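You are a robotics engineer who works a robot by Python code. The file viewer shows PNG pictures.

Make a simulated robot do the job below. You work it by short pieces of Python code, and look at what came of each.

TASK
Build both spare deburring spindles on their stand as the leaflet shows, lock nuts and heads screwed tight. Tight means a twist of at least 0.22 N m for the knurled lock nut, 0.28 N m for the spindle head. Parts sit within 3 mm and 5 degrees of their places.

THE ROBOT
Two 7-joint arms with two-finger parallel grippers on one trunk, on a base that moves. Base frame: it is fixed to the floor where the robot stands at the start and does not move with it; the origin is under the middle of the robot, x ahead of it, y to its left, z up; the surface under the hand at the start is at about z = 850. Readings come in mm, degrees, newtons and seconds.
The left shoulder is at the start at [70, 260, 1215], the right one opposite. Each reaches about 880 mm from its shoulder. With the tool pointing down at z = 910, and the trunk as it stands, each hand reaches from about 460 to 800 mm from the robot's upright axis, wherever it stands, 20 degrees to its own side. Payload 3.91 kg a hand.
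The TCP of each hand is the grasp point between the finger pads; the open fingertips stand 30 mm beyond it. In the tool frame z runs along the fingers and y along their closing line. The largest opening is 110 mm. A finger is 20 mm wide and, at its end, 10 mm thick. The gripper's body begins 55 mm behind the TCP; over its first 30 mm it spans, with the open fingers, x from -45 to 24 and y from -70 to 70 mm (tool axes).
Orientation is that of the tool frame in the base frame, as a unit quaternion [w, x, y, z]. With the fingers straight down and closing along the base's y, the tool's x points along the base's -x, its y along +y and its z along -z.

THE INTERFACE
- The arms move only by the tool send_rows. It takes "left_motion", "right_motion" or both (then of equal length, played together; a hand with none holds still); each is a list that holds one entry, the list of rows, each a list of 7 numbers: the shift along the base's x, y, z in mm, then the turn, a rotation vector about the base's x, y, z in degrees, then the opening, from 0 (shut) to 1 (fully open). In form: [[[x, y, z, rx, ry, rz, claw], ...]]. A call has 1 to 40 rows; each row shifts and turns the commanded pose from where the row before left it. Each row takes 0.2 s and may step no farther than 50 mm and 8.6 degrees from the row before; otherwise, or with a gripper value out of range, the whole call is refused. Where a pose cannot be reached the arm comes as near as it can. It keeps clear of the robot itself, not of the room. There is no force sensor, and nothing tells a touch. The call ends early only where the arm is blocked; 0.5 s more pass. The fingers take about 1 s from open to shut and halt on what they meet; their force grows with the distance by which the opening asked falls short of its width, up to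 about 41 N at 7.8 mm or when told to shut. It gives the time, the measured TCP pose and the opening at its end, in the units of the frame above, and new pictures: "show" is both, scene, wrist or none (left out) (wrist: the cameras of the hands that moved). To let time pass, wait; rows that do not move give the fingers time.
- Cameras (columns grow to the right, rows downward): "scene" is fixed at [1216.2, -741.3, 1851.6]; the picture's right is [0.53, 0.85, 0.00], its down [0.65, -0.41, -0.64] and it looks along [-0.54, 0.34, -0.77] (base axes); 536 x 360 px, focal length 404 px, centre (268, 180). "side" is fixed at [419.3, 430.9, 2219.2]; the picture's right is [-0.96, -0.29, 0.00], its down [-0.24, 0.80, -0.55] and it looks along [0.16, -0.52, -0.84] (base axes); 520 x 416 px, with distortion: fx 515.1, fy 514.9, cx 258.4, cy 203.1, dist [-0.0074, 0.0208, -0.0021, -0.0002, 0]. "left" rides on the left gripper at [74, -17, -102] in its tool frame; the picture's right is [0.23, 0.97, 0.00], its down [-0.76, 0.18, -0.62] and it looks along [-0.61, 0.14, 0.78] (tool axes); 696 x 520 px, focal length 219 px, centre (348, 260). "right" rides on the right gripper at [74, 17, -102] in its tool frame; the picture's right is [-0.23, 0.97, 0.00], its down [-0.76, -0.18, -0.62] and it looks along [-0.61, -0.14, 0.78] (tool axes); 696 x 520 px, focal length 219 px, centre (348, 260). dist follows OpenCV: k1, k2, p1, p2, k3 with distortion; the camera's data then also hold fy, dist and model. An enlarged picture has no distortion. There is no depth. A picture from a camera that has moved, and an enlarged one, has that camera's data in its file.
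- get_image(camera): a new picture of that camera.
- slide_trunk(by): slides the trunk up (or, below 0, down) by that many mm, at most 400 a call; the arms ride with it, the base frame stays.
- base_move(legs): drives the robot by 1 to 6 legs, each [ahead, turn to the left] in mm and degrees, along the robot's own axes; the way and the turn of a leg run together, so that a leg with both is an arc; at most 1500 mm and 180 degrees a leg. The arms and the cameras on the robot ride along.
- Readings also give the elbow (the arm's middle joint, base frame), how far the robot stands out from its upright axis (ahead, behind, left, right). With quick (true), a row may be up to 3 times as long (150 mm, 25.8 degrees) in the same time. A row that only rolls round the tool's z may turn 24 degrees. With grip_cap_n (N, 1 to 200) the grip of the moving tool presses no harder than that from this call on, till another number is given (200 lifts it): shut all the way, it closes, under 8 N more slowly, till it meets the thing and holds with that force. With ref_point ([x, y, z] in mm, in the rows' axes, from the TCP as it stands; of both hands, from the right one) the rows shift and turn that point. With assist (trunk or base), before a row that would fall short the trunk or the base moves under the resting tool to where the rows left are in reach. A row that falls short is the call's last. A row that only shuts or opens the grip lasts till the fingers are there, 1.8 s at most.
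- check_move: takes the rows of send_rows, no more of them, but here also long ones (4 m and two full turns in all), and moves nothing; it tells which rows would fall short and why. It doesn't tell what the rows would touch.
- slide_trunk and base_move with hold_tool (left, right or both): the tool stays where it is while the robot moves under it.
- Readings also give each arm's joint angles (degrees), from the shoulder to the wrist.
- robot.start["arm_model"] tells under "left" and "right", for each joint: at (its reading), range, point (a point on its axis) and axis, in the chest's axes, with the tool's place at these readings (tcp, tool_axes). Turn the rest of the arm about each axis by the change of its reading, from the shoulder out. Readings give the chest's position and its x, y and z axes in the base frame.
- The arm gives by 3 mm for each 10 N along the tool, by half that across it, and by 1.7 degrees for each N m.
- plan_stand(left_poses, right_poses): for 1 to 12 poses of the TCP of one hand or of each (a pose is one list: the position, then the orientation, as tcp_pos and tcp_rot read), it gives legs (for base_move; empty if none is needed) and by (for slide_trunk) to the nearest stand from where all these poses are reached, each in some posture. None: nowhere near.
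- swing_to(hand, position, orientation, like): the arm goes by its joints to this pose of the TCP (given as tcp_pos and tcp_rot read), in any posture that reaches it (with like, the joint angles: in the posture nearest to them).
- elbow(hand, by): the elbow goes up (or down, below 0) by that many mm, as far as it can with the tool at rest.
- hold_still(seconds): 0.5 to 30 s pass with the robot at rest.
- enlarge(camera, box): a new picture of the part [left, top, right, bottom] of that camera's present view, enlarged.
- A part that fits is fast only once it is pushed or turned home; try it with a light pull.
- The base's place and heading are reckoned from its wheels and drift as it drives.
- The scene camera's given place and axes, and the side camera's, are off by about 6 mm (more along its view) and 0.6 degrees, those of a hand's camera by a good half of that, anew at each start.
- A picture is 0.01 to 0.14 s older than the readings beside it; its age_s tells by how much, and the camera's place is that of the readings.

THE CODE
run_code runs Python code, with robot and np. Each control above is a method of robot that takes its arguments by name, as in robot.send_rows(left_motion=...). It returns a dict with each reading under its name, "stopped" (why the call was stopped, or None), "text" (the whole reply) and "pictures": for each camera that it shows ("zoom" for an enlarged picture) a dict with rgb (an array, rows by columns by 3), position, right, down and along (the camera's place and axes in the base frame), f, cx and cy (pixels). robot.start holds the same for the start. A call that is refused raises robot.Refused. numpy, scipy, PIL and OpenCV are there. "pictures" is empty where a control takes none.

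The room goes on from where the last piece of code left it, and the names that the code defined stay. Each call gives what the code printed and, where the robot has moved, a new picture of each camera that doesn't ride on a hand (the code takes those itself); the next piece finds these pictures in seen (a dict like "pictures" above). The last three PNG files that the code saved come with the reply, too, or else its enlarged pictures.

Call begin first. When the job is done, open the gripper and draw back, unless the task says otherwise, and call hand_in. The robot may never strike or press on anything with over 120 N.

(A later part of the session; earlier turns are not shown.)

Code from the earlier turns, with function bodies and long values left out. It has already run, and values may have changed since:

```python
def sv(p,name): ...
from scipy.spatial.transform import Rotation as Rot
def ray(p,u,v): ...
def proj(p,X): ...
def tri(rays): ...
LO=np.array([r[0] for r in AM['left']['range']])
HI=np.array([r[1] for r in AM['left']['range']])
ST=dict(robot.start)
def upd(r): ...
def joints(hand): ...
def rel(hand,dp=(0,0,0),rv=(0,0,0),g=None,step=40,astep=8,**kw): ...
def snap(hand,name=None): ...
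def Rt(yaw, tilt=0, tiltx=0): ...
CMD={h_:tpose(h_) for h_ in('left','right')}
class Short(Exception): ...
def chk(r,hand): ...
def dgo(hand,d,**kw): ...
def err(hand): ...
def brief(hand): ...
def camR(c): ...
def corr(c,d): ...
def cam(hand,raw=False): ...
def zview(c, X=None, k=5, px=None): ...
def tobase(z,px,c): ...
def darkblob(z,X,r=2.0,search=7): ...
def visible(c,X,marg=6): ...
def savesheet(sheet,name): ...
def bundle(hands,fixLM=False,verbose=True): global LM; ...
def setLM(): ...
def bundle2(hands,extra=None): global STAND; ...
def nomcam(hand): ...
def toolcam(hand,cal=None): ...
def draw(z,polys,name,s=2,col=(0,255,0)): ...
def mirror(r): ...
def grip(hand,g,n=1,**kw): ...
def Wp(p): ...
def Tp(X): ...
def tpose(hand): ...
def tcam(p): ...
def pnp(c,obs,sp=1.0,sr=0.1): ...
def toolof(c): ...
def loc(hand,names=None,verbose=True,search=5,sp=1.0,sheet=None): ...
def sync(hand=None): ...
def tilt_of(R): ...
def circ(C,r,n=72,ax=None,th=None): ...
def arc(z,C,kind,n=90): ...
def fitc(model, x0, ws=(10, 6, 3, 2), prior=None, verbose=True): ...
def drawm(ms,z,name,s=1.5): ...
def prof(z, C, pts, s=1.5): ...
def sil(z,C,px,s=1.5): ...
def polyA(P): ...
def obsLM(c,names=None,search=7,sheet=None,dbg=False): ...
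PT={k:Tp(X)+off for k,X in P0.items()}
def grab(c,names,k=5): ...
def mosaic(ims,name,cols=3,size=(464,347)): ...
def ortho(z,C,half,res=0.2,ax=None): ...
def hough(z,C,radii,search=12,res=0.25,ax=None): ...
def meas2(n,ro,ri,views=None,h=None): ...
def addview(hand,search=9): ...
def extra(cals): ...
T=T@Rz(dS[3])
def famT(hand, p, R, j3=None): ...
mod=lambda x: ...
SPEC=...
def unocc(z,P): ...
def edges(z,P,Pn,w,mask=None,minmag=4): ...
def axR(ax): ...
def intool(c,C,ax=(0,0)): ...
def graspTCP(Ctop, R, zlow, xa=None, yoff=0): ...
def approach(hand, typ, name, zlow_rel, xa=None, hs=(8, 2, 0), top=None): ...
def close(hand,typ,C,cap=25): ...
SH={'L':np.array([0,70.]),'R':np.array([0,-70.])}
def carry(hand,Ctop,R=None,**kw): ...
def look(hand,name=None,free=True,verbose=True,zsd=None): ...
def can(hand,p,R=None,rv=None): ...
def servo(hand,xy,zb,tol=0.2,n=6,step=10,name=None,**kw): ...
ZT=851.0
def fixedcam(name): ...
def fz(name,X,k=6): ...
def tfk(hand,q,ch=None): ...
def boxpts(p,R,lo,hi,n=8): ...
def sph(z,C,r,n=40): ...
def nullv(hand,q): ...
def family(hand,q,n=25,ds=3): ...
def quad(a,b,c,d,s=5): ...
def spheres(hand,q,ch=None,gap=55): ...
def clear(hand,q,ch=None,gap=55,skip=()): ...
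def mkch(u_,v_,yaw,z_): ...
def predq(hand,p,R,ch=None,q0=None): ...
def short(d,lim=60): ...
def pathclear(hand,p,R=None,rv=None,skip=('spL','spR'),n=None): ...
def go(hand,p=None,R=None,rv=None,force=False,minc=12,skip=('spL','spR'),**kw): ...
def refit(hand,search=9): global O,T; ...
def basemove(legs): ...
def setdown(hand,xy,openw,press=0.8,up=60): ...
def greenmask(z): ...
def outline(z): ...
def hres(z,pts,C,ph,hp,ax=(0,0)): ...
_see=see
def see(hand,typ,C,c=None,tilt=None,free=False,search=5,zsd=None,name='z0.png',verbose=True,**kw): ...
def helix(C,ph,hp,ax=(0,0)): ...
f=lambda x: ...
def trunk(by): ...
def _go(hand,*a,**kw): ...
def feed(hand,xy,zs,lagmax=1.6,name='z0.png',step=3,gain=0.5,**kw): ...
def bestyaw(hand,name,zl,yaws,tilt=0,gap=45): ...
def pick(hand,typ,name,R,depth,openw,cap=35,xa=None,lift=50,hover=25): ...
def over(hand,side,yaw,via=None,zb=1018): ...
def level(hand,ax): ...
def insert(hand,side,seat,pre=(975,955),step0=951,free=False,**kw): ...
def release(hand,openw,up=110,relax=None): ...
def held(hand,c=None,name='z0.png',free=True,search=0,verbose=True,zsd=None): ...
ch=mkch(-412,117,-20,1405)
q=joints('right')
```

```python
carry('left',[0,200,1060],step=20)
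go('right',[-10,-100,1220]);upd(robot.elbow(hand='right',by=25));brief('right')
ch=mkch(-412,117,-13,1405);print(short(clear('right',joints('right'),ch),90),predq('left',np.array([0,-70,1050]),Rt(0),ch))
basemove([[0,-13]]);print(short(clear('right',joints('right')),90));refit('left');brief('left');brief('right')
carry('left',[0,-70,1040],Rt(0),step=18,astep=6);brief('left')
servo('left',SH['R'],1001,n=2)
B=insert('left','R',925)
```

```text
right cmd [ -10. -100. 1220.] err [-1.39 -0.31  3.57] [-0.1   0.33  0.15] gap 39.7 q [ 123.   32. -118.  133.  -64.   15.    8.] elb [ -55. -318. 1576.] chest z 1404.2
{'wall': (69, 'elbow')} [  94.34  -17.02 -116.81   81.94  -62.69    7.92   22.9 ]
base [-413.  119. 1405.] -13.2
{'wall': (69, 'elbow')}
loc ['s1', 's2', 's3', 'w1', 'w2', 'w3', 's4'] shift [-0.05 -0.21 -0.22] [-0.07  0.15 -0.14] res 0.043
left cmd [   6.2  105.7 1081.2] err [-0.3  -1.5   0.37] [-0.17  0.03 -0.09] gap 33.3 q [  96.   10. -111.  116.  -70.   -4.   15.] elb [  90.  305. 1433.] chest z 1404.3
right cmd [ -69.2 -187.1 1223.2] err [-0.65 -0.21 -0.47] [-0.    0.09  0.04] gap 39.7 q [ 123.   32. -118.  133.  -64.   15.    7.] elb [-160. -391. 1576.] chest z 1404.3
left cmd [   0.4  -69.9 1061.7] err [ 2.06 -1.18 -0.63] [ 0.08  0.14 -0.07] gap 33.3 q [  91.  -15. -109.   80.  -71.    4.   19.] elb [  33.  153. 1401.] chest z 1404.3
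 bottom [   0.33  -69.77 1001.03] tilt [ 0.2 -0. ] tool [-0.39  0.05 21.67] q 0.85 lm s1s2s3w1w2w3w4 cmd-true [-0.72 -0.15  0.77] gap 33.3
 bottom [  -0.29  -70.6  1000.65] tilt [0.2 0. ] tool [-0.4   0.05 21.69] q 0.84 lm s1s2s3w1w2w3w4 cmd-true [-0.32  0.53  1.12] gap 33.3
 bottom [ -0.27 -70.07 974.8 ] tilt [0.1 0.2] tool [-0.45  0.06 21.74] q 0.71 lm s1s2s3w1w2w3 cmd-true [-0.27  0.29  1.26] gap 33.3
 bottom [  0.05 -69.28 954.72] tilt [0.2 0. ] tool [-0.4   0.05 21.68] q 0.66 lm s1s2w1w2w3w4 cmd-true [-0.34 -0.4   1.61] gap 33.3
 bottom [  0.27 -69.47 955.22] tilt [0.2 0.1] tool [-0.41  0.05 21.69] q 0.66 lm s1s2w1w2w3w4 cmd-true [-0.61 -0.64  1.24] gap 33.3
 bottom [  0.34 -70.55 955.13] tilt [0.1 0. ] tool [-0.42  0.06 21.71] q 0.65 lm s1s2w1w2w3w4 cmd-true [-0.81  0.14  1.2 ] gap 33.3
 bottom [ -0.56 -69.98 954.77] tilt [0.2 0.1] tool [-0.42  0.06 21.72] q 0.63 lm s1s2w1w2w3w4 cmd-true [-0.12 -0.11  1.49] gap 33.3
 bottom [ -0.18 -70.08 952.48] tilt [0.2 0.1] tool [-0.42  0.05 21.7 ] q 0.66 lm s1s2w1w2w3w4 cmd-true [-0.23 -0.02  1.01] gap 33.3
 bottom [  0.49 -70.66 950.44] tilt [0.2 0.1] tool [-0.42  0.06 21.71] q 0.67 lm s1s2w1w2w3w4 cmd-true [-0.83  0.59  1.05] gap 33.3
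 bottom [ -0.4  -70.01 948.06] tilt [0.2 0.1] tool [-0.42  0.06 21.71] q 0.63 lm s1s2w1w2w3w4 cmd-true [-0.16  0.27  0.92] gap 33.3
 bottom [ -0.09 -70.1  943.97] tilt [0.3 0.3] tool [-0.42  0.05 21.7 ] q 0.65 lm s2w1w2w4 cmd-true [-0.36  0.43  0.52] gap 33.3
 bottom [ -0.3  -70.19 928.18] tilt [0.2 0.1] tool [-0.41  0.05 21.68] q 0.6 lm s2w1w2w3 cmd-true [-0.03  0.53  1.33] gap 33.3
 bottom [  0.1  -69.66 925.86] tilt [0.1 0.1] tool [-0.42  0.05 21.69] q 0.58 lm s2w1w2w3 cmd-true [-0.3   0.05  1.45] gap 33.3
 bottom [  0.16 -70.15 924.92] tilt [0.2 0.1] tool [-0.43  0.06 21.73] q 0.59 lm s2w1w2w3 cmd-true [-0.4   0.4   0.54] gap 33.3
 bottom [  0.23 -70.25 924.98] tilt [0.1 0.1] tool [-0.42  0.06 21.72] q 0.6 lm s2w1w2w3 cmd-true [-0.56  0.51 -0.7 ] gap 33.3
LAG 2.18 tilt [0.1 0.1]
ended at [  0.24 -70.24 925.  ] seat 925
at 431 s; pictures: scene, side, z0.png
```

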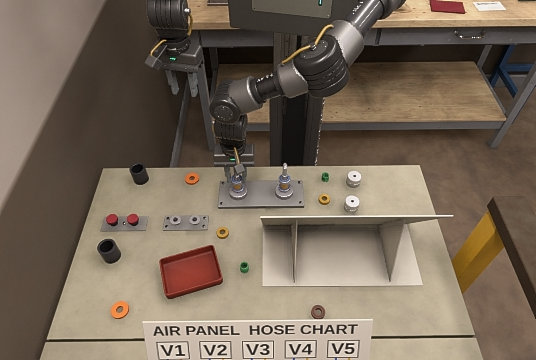

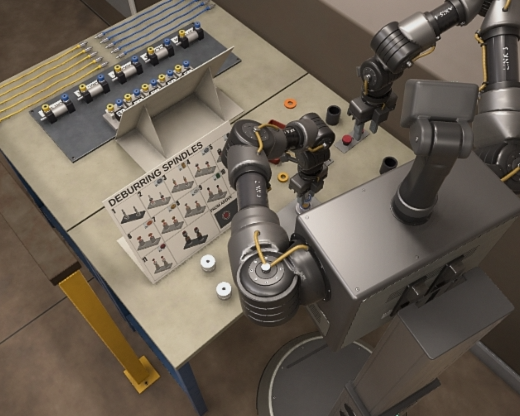

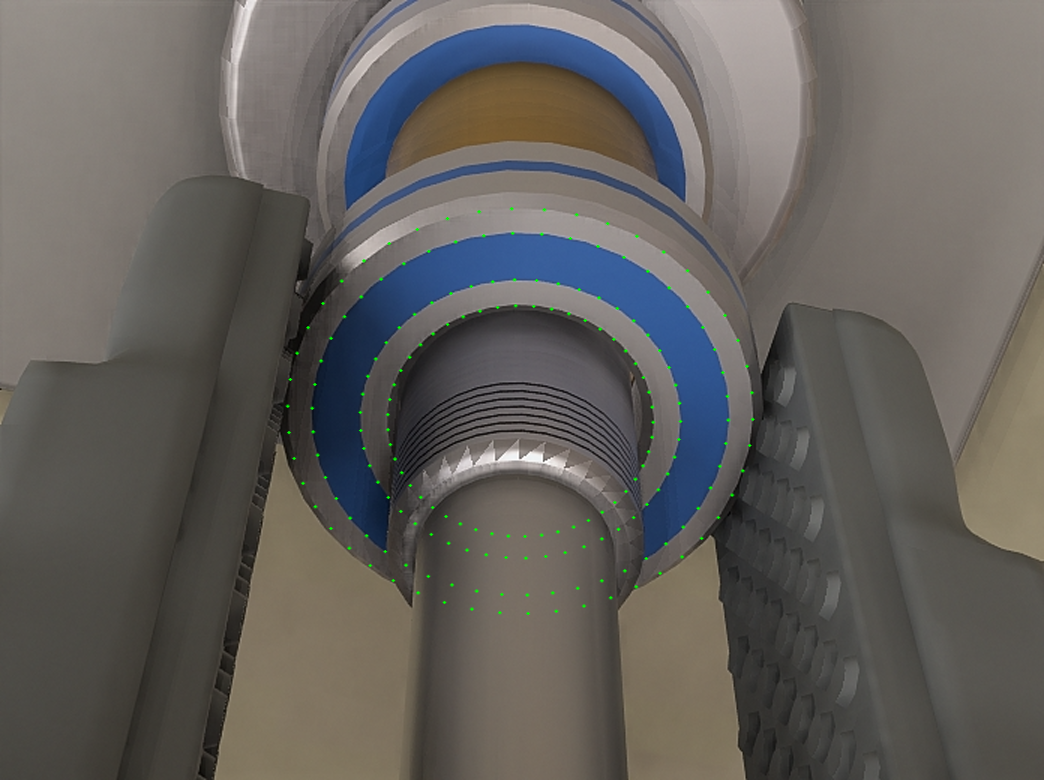

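```python
release('left',50,up=105,relax=1.6)
go('left',[30,130,1100]);go('left',[10,250,1230],Rt(-10));brief('left')
def evalstand(bu,bv,by,cz,names):
    ch=mkch(bu,bv,by,cz);out=[]
    for n,p in names.items():
        q=predq('right',np.array(p,float),Rt(0),ch)
        if q is None: out.append(f'{n}:--');continue
        out.append(f"{n}:w{clear('right',q,ch)['wall'][0]}/m{int(np.minimum(q-LO,HI-q)[:6].min())}")
    print((bu,bv,by,cz),' '.join(out))
tg={'sl1':[-68,-380,920],'sl1up':[-68,-380,1060],'sl2':[202,-411,920],'or2':[359,-355,882],'or1':[-67,-221,882],'pad1':[100,-429,900],'R':[0,-70,960],'Rup':[0,-70,1110],'L':[0,70,960],'Lup':[0,70,1110],'h2':[-46,291,900],'nut2':[22,192,882]}
for cand in[(-420,240,0,1335),(-420,240,0,1260),(-450,220,15,1335),(-450,220,15,1280),(-480,200,25,1300),(-330,200,25,1280),(-330,200,25,1400)]:evalstand(*cand,tg)
```

```text
left cmd [   0.1  -69.7 1062.6] err [-0.18 -0.45 -0.43] [ 0.22  0.06 -0.07] gap 50.8 q [  92.  -15. -110.   81.  -70.    5.   20.] elb [  30.  152. 1405.] chest z 1405.5
left cmd [  10.  250. 1230.] err [-0.04 -0.56 -1.03] [0.   0.   0.25] gap 50.8 q [ 120.   35. -110.  138.  -70.   14.   15.] elb [  39.  476. 1561.] chest z 1405.8
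(-420, 240, 0, 1335) sl1:w66/m22 sl1up:-- sl2:-- or2:-- or1:w90/m20 pad1:w25/m7 R:w183/m16 Rup:w181/m13 L:w322/m22 Lup:w311/m16 h2:w467/m11 nut2:w441/m20
(-420, 240, 0, 1260) sl1:w61/m8 sl1up:-- sl2:-- or2:-- or1:w80/m9 pad1:w25/m15 R:w183/m16 Rup:w182/m10 L:w317/m20 Lup:w304/m16 h2:w467/m9 nut2:w440/m20
(-450, 220, 15, 1335) sl1:w70/m35 sl1up:w74/m29 sl2:-- or2:-- or1:w91/m28 pad1:w25/m28 R:w171/m11 Rup:w163/m2 L:w322/m19 Lup:w308/m8 h2:w475/m21 nut2:w446/m22
(-450, 220, 15, 1280) sl1:w66/m23 sl1up:w74/m23 sl2:-- or2:-- or1:w82/m21 pad1:w25/m15 R:w167/m7 Rup:w164/m2 L:w318/m13 Lup:w297/m8 h2:w475/m20 nut2:w444/m20
(-480, 200, 25, 1300) sl1:w74/m35 sl1up:w74/m20 sl2:-- or2:-- or1:w97/m23 pad1:w25/m24 R:w165/m3 Rup:w163/m2 L:w318/m13 Lup:w295/m5 h2:w481/m20 nut2:w446/m20
(-330, 200, 25, 1280) sl1:w74/m16 sl1up:w74/m3 sl2:w43/m20 or2:w99/m7 or1:w83/m6 pad1:w25/m35 R:-- Rup:-- L:-- Lup:-- h2:w493/m15 nut2:w480/m11
(-330, 200, 25, 1400) sl1:w73/m2 sl1up:w74/m15 sl2:w43/m46 or2:-- or1:w110/m24 pad1:w25/m43 R:w164/m3 Rup:-- L:w437/m3 Lup:-- h2:w488/m17 nut2:w475/m20
at 438 s; pictures: scene, side
```

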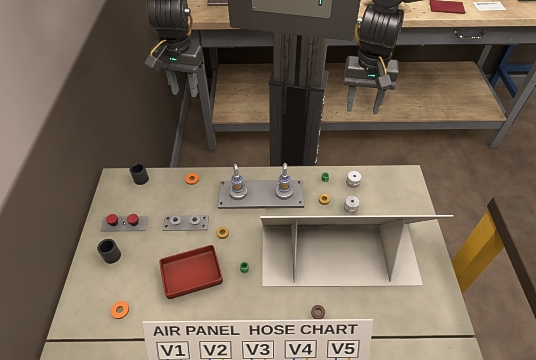

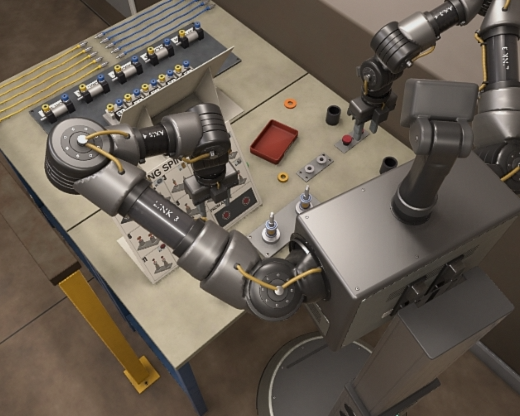

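```python
basemove([[-150,0],[0,38],[140,0],[0,-15]])
trunk(-50);brief('left');brief('right')
go('right',[0,-130,1120],Rt(0),g=70/110);sync('right');refit('right',12);refit('right');brief('right')
ZV={}
go('right',[-30,-280,1050],Rt(0));c=loc('right');grab(c,['sl1','or1','pad2'],4);sv(c,'r.png');brief('right')
go('right',[-40,-300,1050],Rt(-80));c=loc('right');grab(c,['sl1','or1','pad2'],4);sv(c,'r2.png');brief('right')
mosaic(ZV['sl1'],'z0.png',2,(696,520))
```

```text
base [-433.  209. 1406.] 10.4
chest z 1358.8
left cmd [ -99.7  501.4 1178.6] err [ 0.18 -0.55  0.59] [ 0.07 -0.1  -0.01] gap 50.8 q [ 120.   35. -110.  138.  -70.   14.   14.] elb [-163.  722. 1512.] chest z 1358.8
right cmd [   2.2   68.6 1174.4] err [-0.59 -1.58 -0.14] [-0.06  0.06  0.03] gap 39.7 q [ 123.   32. -118.  133.  -64.   14.    8.] elb [   1. -150. 1530.] chest z 1358.8
loc ['s1', 's2', 's3', 'w1', 'w2', 'w3'] shift [-2.11 -5.18  0.45] [-0.08 -0.4   0.44] res 0.034
loc ['s1', 's2', 's3', 'w1', 'w2', 'w3'] shift [-0.15 -0.04  0.44] [-0.06 -0.15  0.11] res 0.034
right cmd [  -3.4 -134.7 1117.4] err [0.36 0.41 0.47] [-0.02 -0.14 -0.05] gap 69.8 q [ 126.   66. -132.  134.  -74.    5.  -16.] elb [-107. -336. 1446.] chest z 1355.8
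loc ['s2', 's3', 'w1', 'w2', 'w3'] shift [0.78 0.18 1.17] [-0.07 -0.07 -0.  ] res 0.021
not visible pad2
right cmd [ -30. -280. 1050.] err [0.04 0.26 1.37] [-0.22 -0.06 -0.14] gap 69.8 q [ 124.   90. -133.  118.  -83.   -4.  -52.] elb [-227. -405. 1348.] chest z 1355.5
loc ['s2', 's3', 'w2', 'w3', 'w4'] shift [-0.81 -0.33  0.24] [ 0.01 -0.1   0.09] res 0.018
right cmd [ -40. -300. 1050.] err [ 1.28 -0.86  1.37] [ 0.15  0.06 -0.11] gap 69.8 q [ 119.   94. -126.  116.  -84.   -5.   23.] elb [-246. -408. 1345.] chest z 1361.4
at 451 s; pictures: scene, side, r.png, r2.png, z0.png
```

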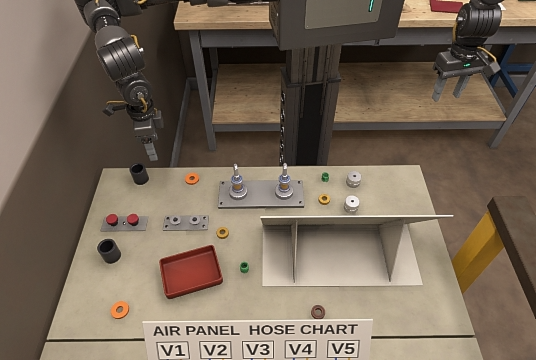

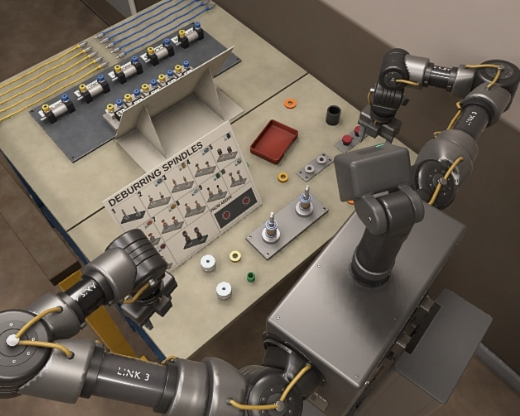

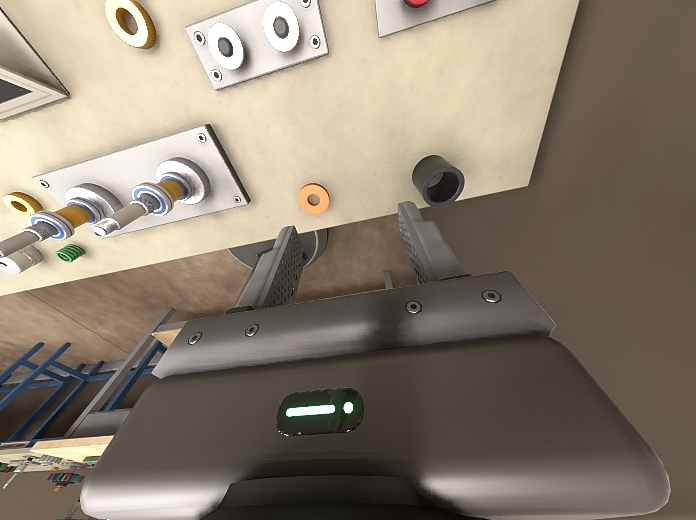

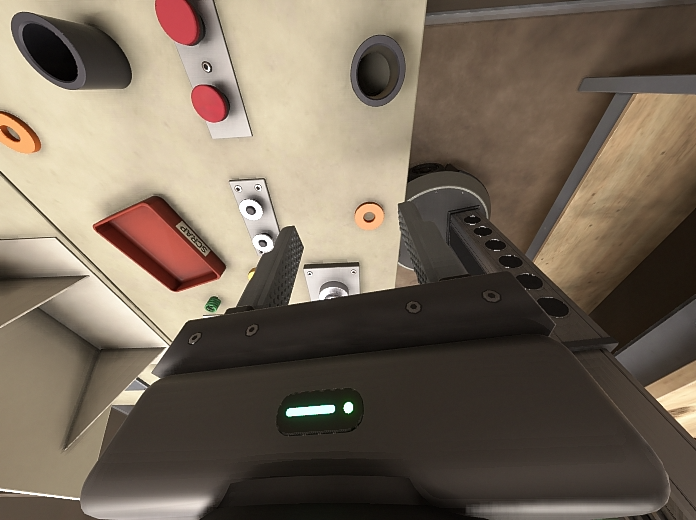

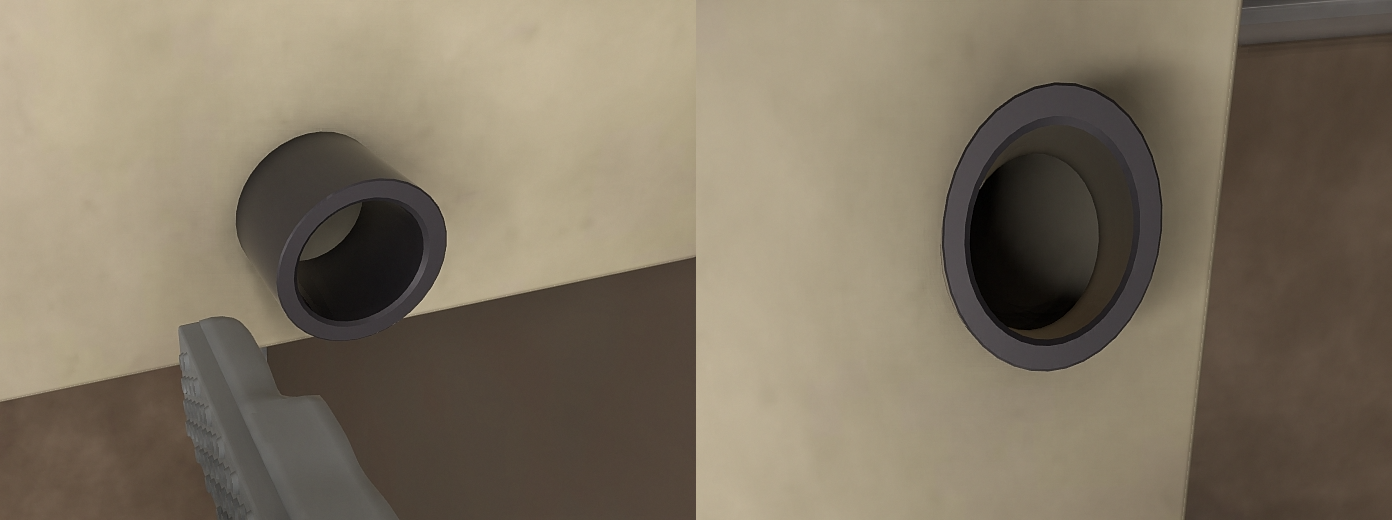

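```python
zs=ZV['sl1']
X,e=tri([ray(zs[0],361,259),ray(zs[1],1052-696,232)]);print(X,e)
mod=lambda x:[(zs[0],x[:3]-[0,0,.6],x[3],('far',95)),(zs[1],x[:3]-[0,0,.6],x[3],'all'),(zs[0],x[:3],x[4],'all'),(zs[1],x[:3],x[4],'all'),(zs[0],[x[0],x[1],ZT+.6],x[3],('near',70)),(zs[1],[x[0],x[1],ZT+1],x[5],'all')]
x=fitc(mod,[*X,24,19,18],ws=(8,5,3,2));PT['sl1']=x[:3].copy()
mosaic([drawm(mod(x),z,None,2) for z in zs],'z0.png',2,(900,672))
sv(ortho(zs[1],x[:3],27,0.06)[0],'z1.png')
```

```text
[ -70.33 -385.26  899.8 ] [0.10892173297008323, 0.10892173296996954]
fit [ -69.96 -384.01  904.14   23.95   19.05   17.82] inl 0.82 med 0.2
at 451 s; pictures: z0.png, z1.png
```

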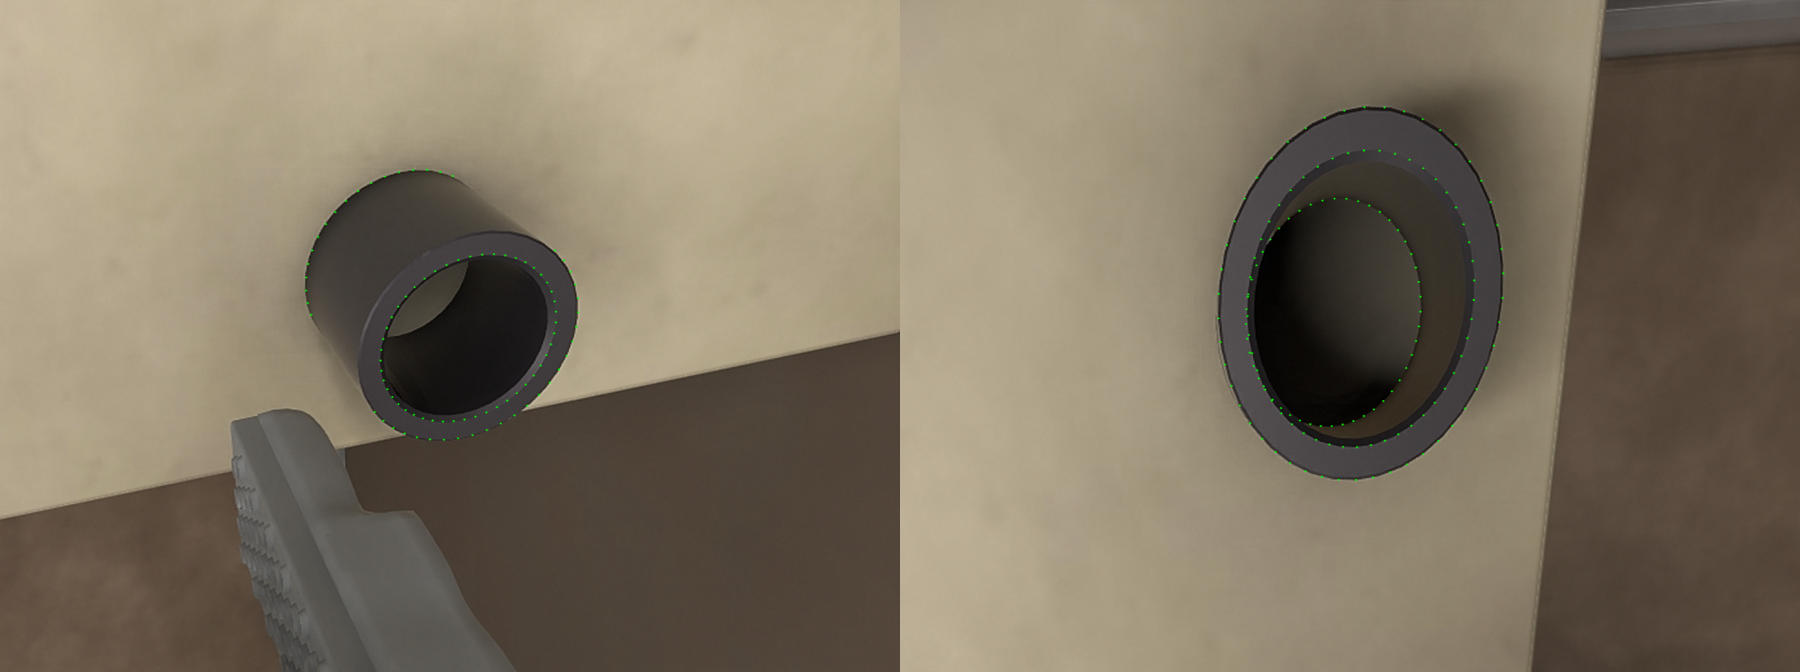

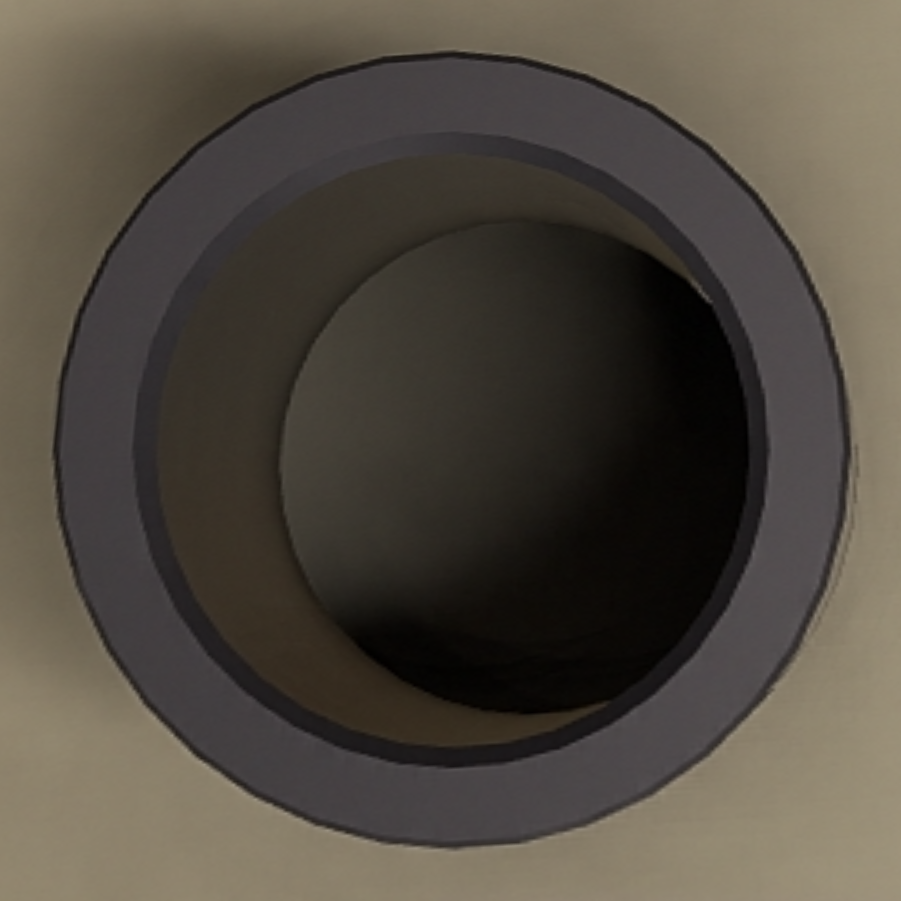

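```python
SPEC['sl']=dict(h=53.4,ro=24,circ=[(0,19.05,'all'),(-0.5,23.95,('far',95)),(0,23.5,('near',70)),(-52.9,23.95,('near',60))])
_see0=_see
def _see(hand,typ,C,c=None,tilt=None,free=False,search=5,zsd=None,name='z0.png',verbose=True,ws=(6,4,3,2)):
    sp=SPEC[typ];c=c or cam(hand);C=np.array(C,float);ax=np.zeros(2) if tilt is None else np.array(tilt,float)
    low=min(dz for dz,r,a in sp['circ'])
    px=proj(c,np.vstack([circ(C,sp['ro']+search+3,16),circ(C+[0,0,low],sp['ro']+search+3,16)]));ext=np.ptp(px,axis=0)
    k=float(np.clip(min(696/ext[0],520/ext[1]),1.5,6));z=zview(c,k=k,px=(px.min(0)+px.max(0))/2)
    z['fing']=(*toolof(c),ST[hand+'_finger_gap'])
    if search>0:C=hough(z,C,[r for dz,r,a in sp['circ'] if dz>-1],search,ax=ax)
    C0=C.copy()
    def mod(x):
        a=x[3:5] if free else ax;n=axR(a)[:,2]
        return [(z,x[:3]+n*dz,r,kind,a) for dz,r,kind in sp['circ']]
    pr=lambda x:np.r_[(x[2]-C0[2])/(zsd or 10),((x[3:5]-ax)/5 if free else [])]
    x=fitc(mod,np.r_[C,ax] if free else C,ws=ws,prior=pr,verbose=verbose)
    im=drawm(mod(x),z,name,1.5 if name else 1);see.im=im;see.z=z
    return x[:3],(x[3:5] if free else ax),c
go('right',[-60,-350,1000],Rt(-20));brief('right')
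pick('right','sl','sl1',Rt(-20),16,68,cap=200)
```

```text
right cmd [ -60. -350. 1000.] err [ 0.83 -2.58  1.67] [-0.37  0.19 -0.2 ] gap 69.8 q [ 105.   97. -125.  107.  -72.   -8.  -51.] elb [-270. -408. 1346.] chest z 1366.7
ELBOW NEAR WALL [-294. -415. 1339.]
ELBOW NEAR WALL [-271. -414. 1341.]
seen [ -70.  -385.3  903.4] 0.8
 h 19 off [ 0.56 -0.48  0.1 ] part [ -70.57 -385.48  904.61] q 0.81
 h 4 off [-0.31  0.93  0.22] part [ -70.21 -385.21  905.19] q 0.8
 h 0 off [-0.96 -0.38  0.02] part [ -69.66 -384.62  903.95] q 0.77
closed gap 47.2 in tool [ 0.05 -0.02 13.7 ] tilt [-0.1 -0.1] q 0.81
ELBOW NEAR WALL [-275. -412. 1341.]
held top [ -71.55 -384.71  954.96] tilt [-0.11 -0.03] in tool [ 0.04 -0.02 13.7 ] slip [-0.   -0.01  0.  ] q 0.84 gap 47.2
right cmd [ -71.9 -383.8  967. ] err [ 1.66 -0.94  0.61] [-0.35  0.08 -0.3 ] gap 47.2 q [  93.   98. -120.  101.  -63.   -6.  -58.] elb [-275. -412. 1341.] chest z 1359.9
at 461 s; pictures: scene, side, z1.png, z0.png
```

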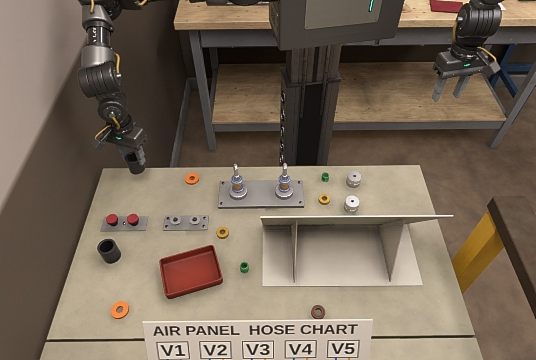

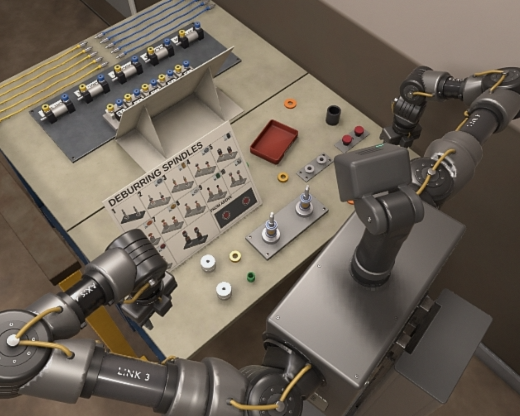

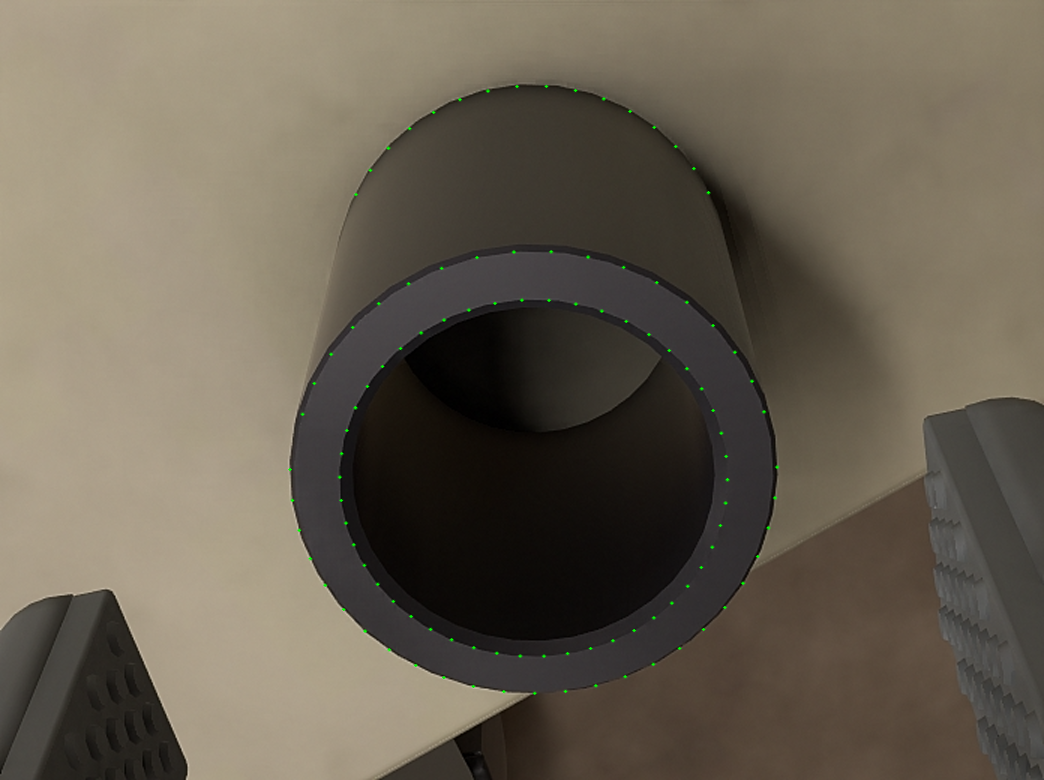

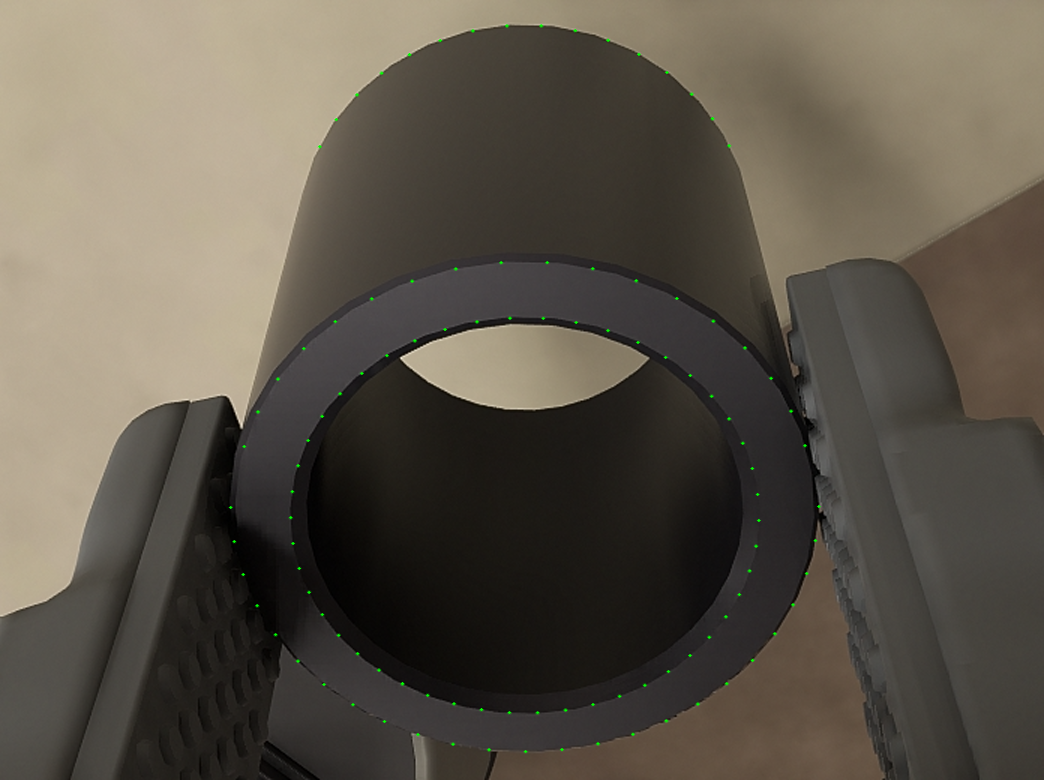

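```python
carry('right',[20,-250,1000],Rt(0),step=20,astep=5)
carry('right',[30,-170,1072],step=20);brief('right')
over('right','L',0)
servo('right',SH['L'],1001,n=1)
def insert(hand,side,seat,pre=(975,955),step0=951,free=False,extra=(),**kw):
    xy=SH[side];B,ax=look(hand,verbose=False)
    if np.hypot(*ax)>0.25:level(hand,ax)
    for i,zb in enumerate(pre): servo(hand,xy,zb,n=(4 if i==len(pre)-1 else 1),tol=0.3)
    zs=[z for z in(step0+1,step0-1,step0-3.5,step0-8) if z>seat+4];z=zs[-1] if zs else pre[-1]
    while z-12>seat+4:z-=12;zs.append(z)
    zs=sorted(set(zs+list(extra)),reverse=True)+[seat+3,seat+0.8,seat-1,seat-2.2]
    feed(hand,xy,zs,step=4,free=free,**kw);B,ax=look(hand,verbose=False,free=free);print('ended at',B.round(2),'seat',seat)
    return B
B=insert('right','L',881,pre=(965,939),step0=935,extra=(897,894,891));brief('right')
```

```text
right cmd [  30.  -170.  1085.7] err [ 0.77 -2.66  1.36] [-0.03  0.11 -0.25] gap 47.2 q [ 110.   70. -118.  122.  -79.    1.  -30.] elb [-114. -351. 1399.] chest z 1356.5
right cmd [  -0.    70.  1085.1] err [-0.38 -1.73  1.16] [-0.11 -0.03 -0.25] gap 47.2 q [ 103.   32. -112.  131.  -72.   -1.   17.] elb [  38. -150. 1428.] chest z 1364.8
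 bottom [   0.38   68.76 1000.53] tilt [0.4 0.1] tool [ 0.09 -0.01 13.66] q 0.79 lm s1s2 cmd-true [-0.84  1.29 -1.7 ] gap 47.2
 bottom [ -1.07  70.1  964.39] tilt [-0.2 -0.2] tool [ 0.1  -0.01 13.63] q 0.75 lm s1s2 cmd-true [-0.34  0.83 -1.34] gap 47.2
 bottom [  0.87  69.46 939.36] tilt [-0.2 -0.2] tool [ 0.09 -0.02 13.66] q 0.69 lm s1s2 cmd-true [-1.15  1.45 -1.7 ] gap 47.2
 bottom [ -0.78  70.6  938.99] tilt [-0.2 -0.3] tool [ 0.09 -0.02 13.64] q 0.72 lm s1s2 cmd-true [-0.3   0.79 -1.49] gap 47.2
 bottom [ -0.76  70.58 938.98] tilt [-0.2 -0.3] tool [ 0.09 -0.02 13.65] q 0.75 lm s1s2 cmd-true [ 0.09  0.47 -1.49] gap 47.2
 bottom [  0.72  70.63 938.68] tilt [-0.3 -0.3] tool [ 0.08 -0.02 13.67] q 0.76 lm s1s2 cmd-true [-0.95  0.06 -1.2 ] gap 47.2
 bottom [  0.27  70.48 936.47] tilt [-0.2 -0.3] tool [ 0.09 -0.02 13.65] q 0.7 lm s1s2 cmd-true [-0.92 -0.03 -1.65] gap 47.2
 bottom [ -0.41  69.36 934.16] tilt [-0.2 -0.2] tool [ 0.08 -0.02 13.67] q 0.73 lm s1s2 cmd-true [-0.47  0.89 -1.35] gap 47.2
 bottom [  0.23  70.41 931.92] tilt [-0.2 -0.2] tool [ 0.09 -0.02 13.66] q 0.75 lm s1s2 cmd-true [-0.89  0.11 -1.6 ] gap 47.2
 bottom [  0.25  69.89 927.27] tilt [-0.1 -0.3] tool [ 0.09 -0.02 13.66] q 0.77 lm s1s2 cmd-true [-0.94  0.51 -1.46] gap 47.2
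 bottom [  0.56  70.   915.8 ] tilt [-0.3 -0.2] tool [ 0.08 -0.02 13.69] q 0.7 lm s1s2 cmd-true [-1.42  0.33 -2.01] gap 47.2
 bottom [ -0.09  70.13 903.09] tilt [-0.2 -0.3] tool [ 0.07 -0.03 13.7 ] q 0.71 lm s1s2 cmd-true [-1.    0.25 -1.31] gap 47.2
 bottom [ -0.09  69.12 897.65] tilt [-0.2 -0.2] tool [ 0.07 -0.02 13.7 ] q 0.7 lm s1s2 cmd-true [-1.04  1.26 -1.88] gap 47.2
 bottom [  0.06  69.98 894.2 ] tilt [-0.2 -0.3] tool [ 0.08 -0.02 13.68] q 0.68 lm s1s2 cmd-true [-0.96  0.83 -1.41] gap 47.2
 bottom [ -0.09  69.84 891.42] tilt [-0.1 -0.2] tool [ 0.09 -0.02 13.68] q 0.68 lm s1s2 cmd-true [-0.95  1.01 -1.62] gap 47.2
 bottom [ -0.33  70.01 884.11] tilt [-0.2 -0.2] tool [ 0.08 -0.02 13.69] q 0.71 lm s1s2 cmd-true [-0.68  0.8  -1.32] gap 47.2
 bottom [ -0.17  70.   882.51] tilt [-0.3 -0.3] tool [ 0.08 -0.03 13.7 ] q 0.68 lm s1s2 cmd-true [-0.59  0.75 -1.94] gap 47.2
 bottom [  0.23  69.99 881.16] tilt [-0.2 -0.4] tool [ 0.08 -0.02 13.7 ] q 0.66 lm s1s2 cmd-true [-0.87  0.88 -2.39] gap 47.2
 bottom [  0.26  70.   881.23] tilt [-0.2 -0.3] tool [ 0.07 -0.02 13.71] q 0.69 lm s1s2 cmd-true [-1.03  0.91 -3.66] gap 47.2
LAG 2.43 tilt [-0.2 -0.3]
ended at [  0.26  70.   881.23] seat 881
right cmd [ -1.3  71.1 944.7] err [ 0.87 -1.23  3.4 ] [-0.1  -0.35 -0.25] gap 47.2 q [  87.   28. -121.  119.  -62.  -17.    7.] elb [  50. -128. 1327.] chest z 1356.3
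at 483 s; pictures: scene, side, z0.png
```

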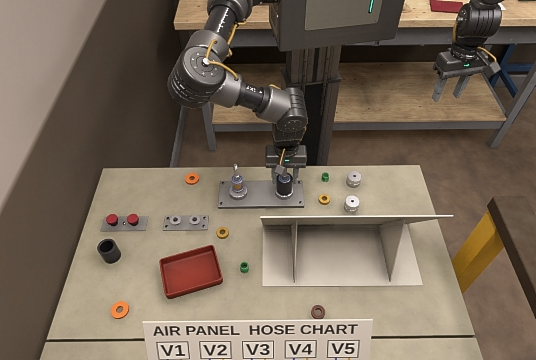

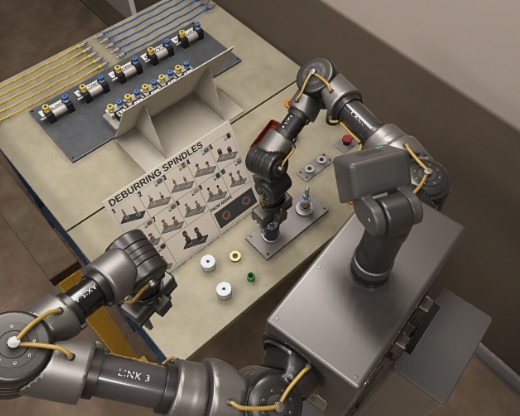

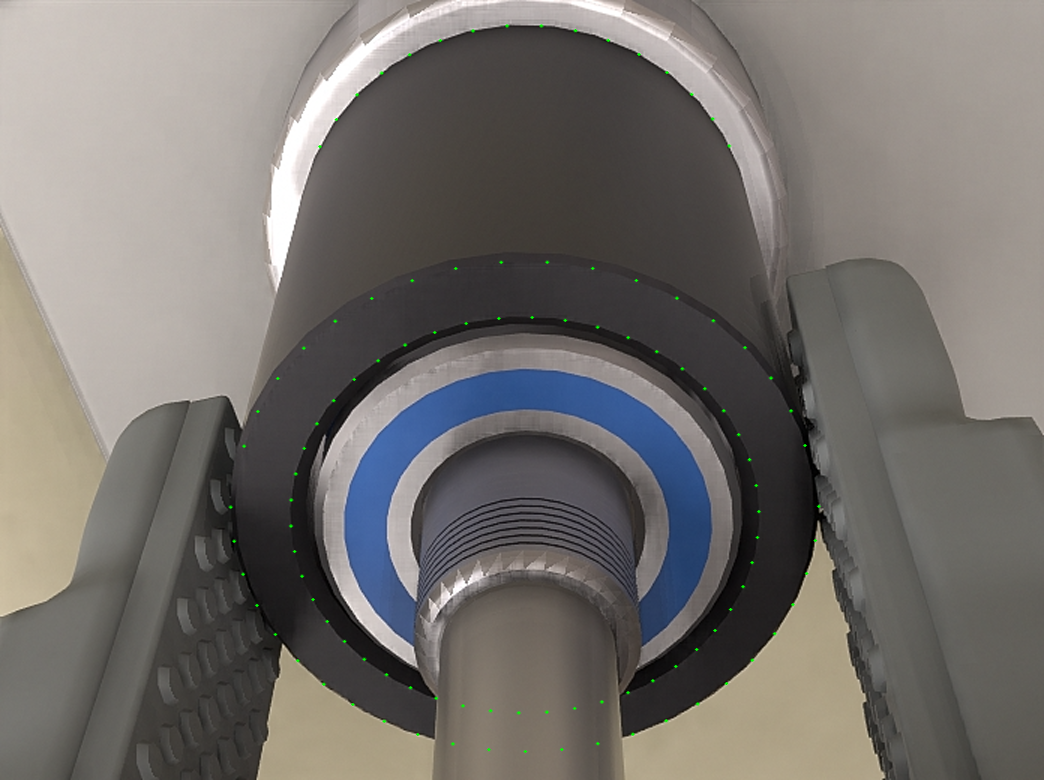

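```python
def __go(hand,p=None,R=None,g=None,step=35,astep=8,rv=None,**kw):
    p0,R0=CMD[hand]
    p=p0 if p is None else np.array(p,float)
    if rv is None:
        R=R0 if R is None else R
        rv=np.degrees(Rot.from_matrix(R@R0.T).as_rotvec())
    else:
        rv=np.array(rv,float);R=Rot.from_rotvec(np.radians(rv)).as_matrix()@R0
    r=rel(hand,T@(p-p0),T@rv,g,step,astep,**kw)
    CMD[hand]=(p,R);chk(r,hand)
    e=Tp(ST[hand+'_elbow'])
    if e[1]<-425: print('ELBOW NEAR WALL',e.round(0))
    return r
release('right',66,up=110,relax=1.8)
go('right',[20,-20,1200]);brief('right')
basemove([[0,-12],[125,0],[0,27]]);brief('right');brief('left')
go('right',[170,-120,1200],Rt(0));sync('right');refit('right',12)
go('right',[200,-250,1130],Rt(-10));brief('right')
trunk(-80);brief('right');brief('left')
c=loc('right');sv(c,'r.png')
bestyaw('right','or2',852,(0,-30,-60,-90),gap=62);bestyaw('right','sl2',888,(0,-30,-60,60,90),gap=66)
```

```text
right cmd [  -1.3   71.1 1056.5] err [ 1.42 -1.35  1.9 ] [-0.13 -0.24 -0.25] gap 65.3 q [ 102.   30. -116.  130.  -69.   -4.   17.] elb [  40. -139. 1414.] chest z 1356.0
right cmd [  20.  -20. 1200.] err [ 0.34 -1.66  2.87] [-0.13 -0.24 -0.14] gap 65.3 q [ 127.   46. -118.  133.  -74.   18.    3.] elb [ -46. -245. 1520.] chest z 1359.0
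base [-311.  204. 1360.] 25.0
right cmd [ 186.5   99.  1202.8] err [-1.33 -0.47 -0.69] [ 0.   -0.03  0.24] gap 65.3 q [ 127.   46. -118.  132.  -74.   18.    3.] elb [ 181. -132. 1516.] chest z 1359.2
left cmd [ -58.4  569.3 1178.5] err [-1.05  0.09  0.97] [ 0.08 -0.08 -0.2 ] gap 50.8 q [ 120.   35. -110.  138.  -70.   14.   14.] elb [-178.  765. 1512.] chest z 1359.2
NOT MOVED: right hand would fall short: row 6, 7 (row 6: joint 3, 5 at its end (1 is at the shoulder); short by 18.0 mm and 1.0 degrees; another posture of the arm reaches the last pose; with assist the robot looks for a place from which the rows are in reach)
Traceback (most recent call last):
  File "code84", line 18, in <module>
    go('right',[170,-120,1200],Rt(0));sync('right');refit('right',12)
    ~~^^^^^^^^^^^^^^^^^^^^^^^^^^^^^^^
  File "code48", line 22, in go
    if 'every row is in reach' not in t: print('NOT MOVED:',t);raise Short()
                                                               ^^^^^^^^^^^^^
Short
at 491 s; pictures: scene, side
```

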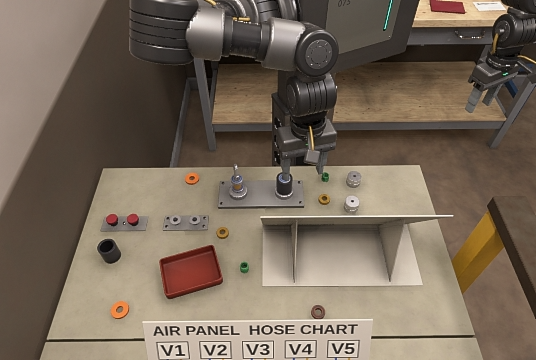

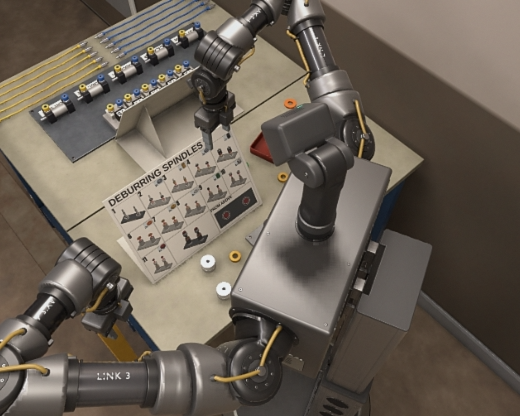

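```python
go('right',[180,-20,1130],Rt(10));brief('right');sync('right')
go('right',[190,-170,1030],Rt(0));brief('right');refit('right',12)
c=loc('right');sv(c,'r.png')
for cz in(1359,1300,1260):
    ch=mkch(-311,204,25,cz)
    for n,R,zl in[('or2',Rt(-30),852),('or2',Rt(-35,15),852),('sl2',Rt(-30),888),('sl2',Rt(60),888),('sl2',Rt(90),888)]:
        q=predq('right',graspTCP(PT[n],R,zl),R,ch);print(cz,n,None if q is None else (q.round(0),short(clear('right',q,ch,gap=66),60)))
```

```text
right cmd [ 180.  -20. 1130.] err [ 0.17  0.08 -2.03] [-0.04  0.11  0.12] gap 65.3 q [ 127.   67. -129.  137.  -77.    6.   -9.] elb [ 141. -244. 1447.] chest z 1358.1
right cmd [ 190. -170. 1030.] err [ 2.68 -1.51 -0.23] [ 0.08  0.14 -0.  ] gap 65.3 q [ 122.   92. -136.  118.  -78.   -8.  -39.] elb [  37. -340. 1349.] chest z 1362.7
loc ['s1', 's2', 'w1', 'w2', 'w3', 'w4'] shift [-0.02 -3.11 -0.79] [ 0.03 -0.33  0.22] res 0.063
loc ['s1', 's2', 'w1', 'w2', 'w4'] shift [-0.05  0.07 -0.64] [ 0.05 -0.15  0.01] res 0.021
1359 or2 (array([  64.,   59., -134.,   27.,  -32.,   44.,  -36.]), {})
1359 or2 (array([ 53.,  73., -93.,  53., -41.,   3., -44.]), {})
1359 sl2 (array([  54.,   92., -105.,   70.,  -41.,   16.,  -49.]), {'wall': (40, 'cam')})
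1359 sl2 (array([  54.,   92., -105.,   70.,  -41.,   16., -139.]), {})
1359 sl2 None
1300 or2 (array([  75.,   66., -126.,   35.,  -52.,   34.,  -52.]), {})
1300 or2 (array([ 62.,  80., -95.,  62., -49.,  -0., -44.]), {})
1300 sl2 (array([  67.,   98., -102.,   74.,  -57.,   12.,  -55.]), {'wall': (40, 'cam')})
1300 sl2 (array([  68.,   98., -103.,   74.,  -57.,   12., -145.]), {})
1300 sl2 None
1260 or2 (array([  83.,   69., -122.,   38.,  -61.,   28.,  -58.]), {})
1260 or2 (array([ 69.,  83., -95.,  65., -56.,  -3., -45.]), {})
1260 sl2 (array([ 64., 101., -92.,  77., -64.,  11., -57.]), {'wall': (40, 'cam')})
1260 sl2 (array([  66.,  101.,  -93.,   76.,  -65.,   10., -147.]), {})
1260 sl2 None
at 494 s; pictures: scene, side, r.png
```

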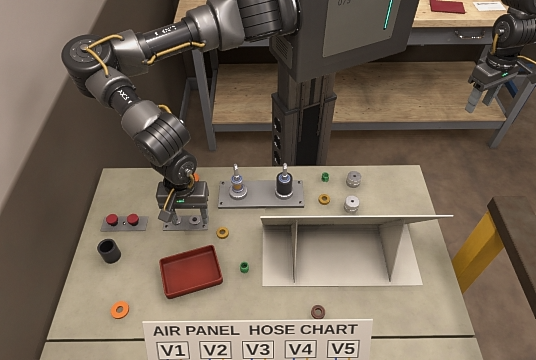

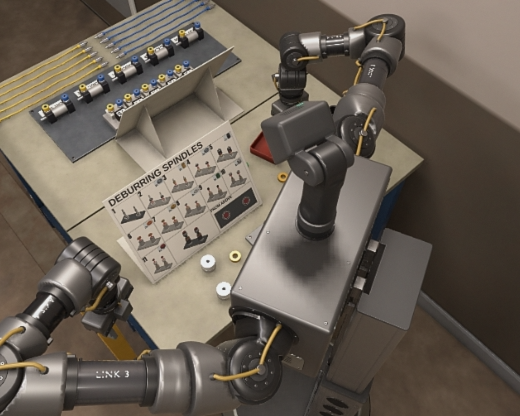

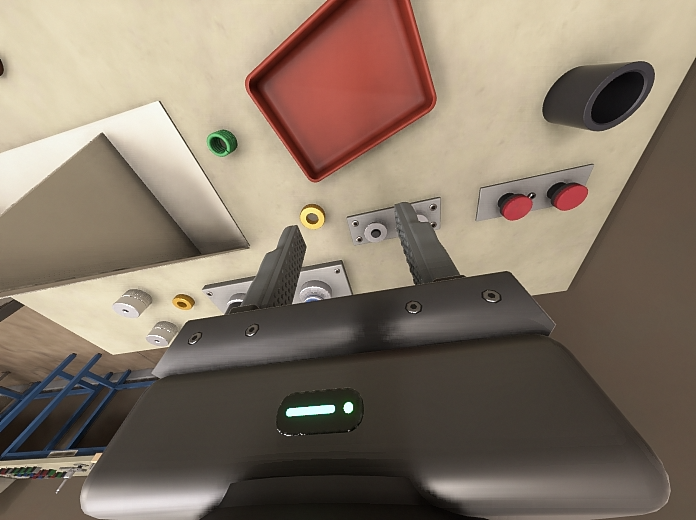

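```python
go('right',[290,-290,1040],Rt(-15));trunk(-50);brief('right')
grip('right',62/110)
go('right',graspTCP(PT['or2'],Rt(-15),890),Rt(-15));brief('right')
C,ax,c=see('right','or',PT['or2'],search=8);PT['or2']=C
sv(ortho(see.z,C,25,0.06)[0],'z1.png')
```

```text
chest z 1307.5
right cmd [ 289.9 -289.2  989.8] err [-1.02 -0.46 -0.34] [0.   0.09 0.02] gap 65.3 q [ 115.   88. -128.   82.  -77.    3.  -57.] elb [  62. -324. 1309.] chest z 1307.5
right cmd [ 358.9 -354.7  919.7] err [-0.39 -1.36 -1.03] [ 0.11  0.02 -0.03] gap 62.7 q [  83.   68. -127.   40.  -57.   30.  -69.] elb [ 149. -249. 1274.] chest z 1307.9
fit [ 360.63 -355.11  859.07] inl 0.88 med 0.37
at 499 s; pictures: scene, side, z0.png, z1.png
```

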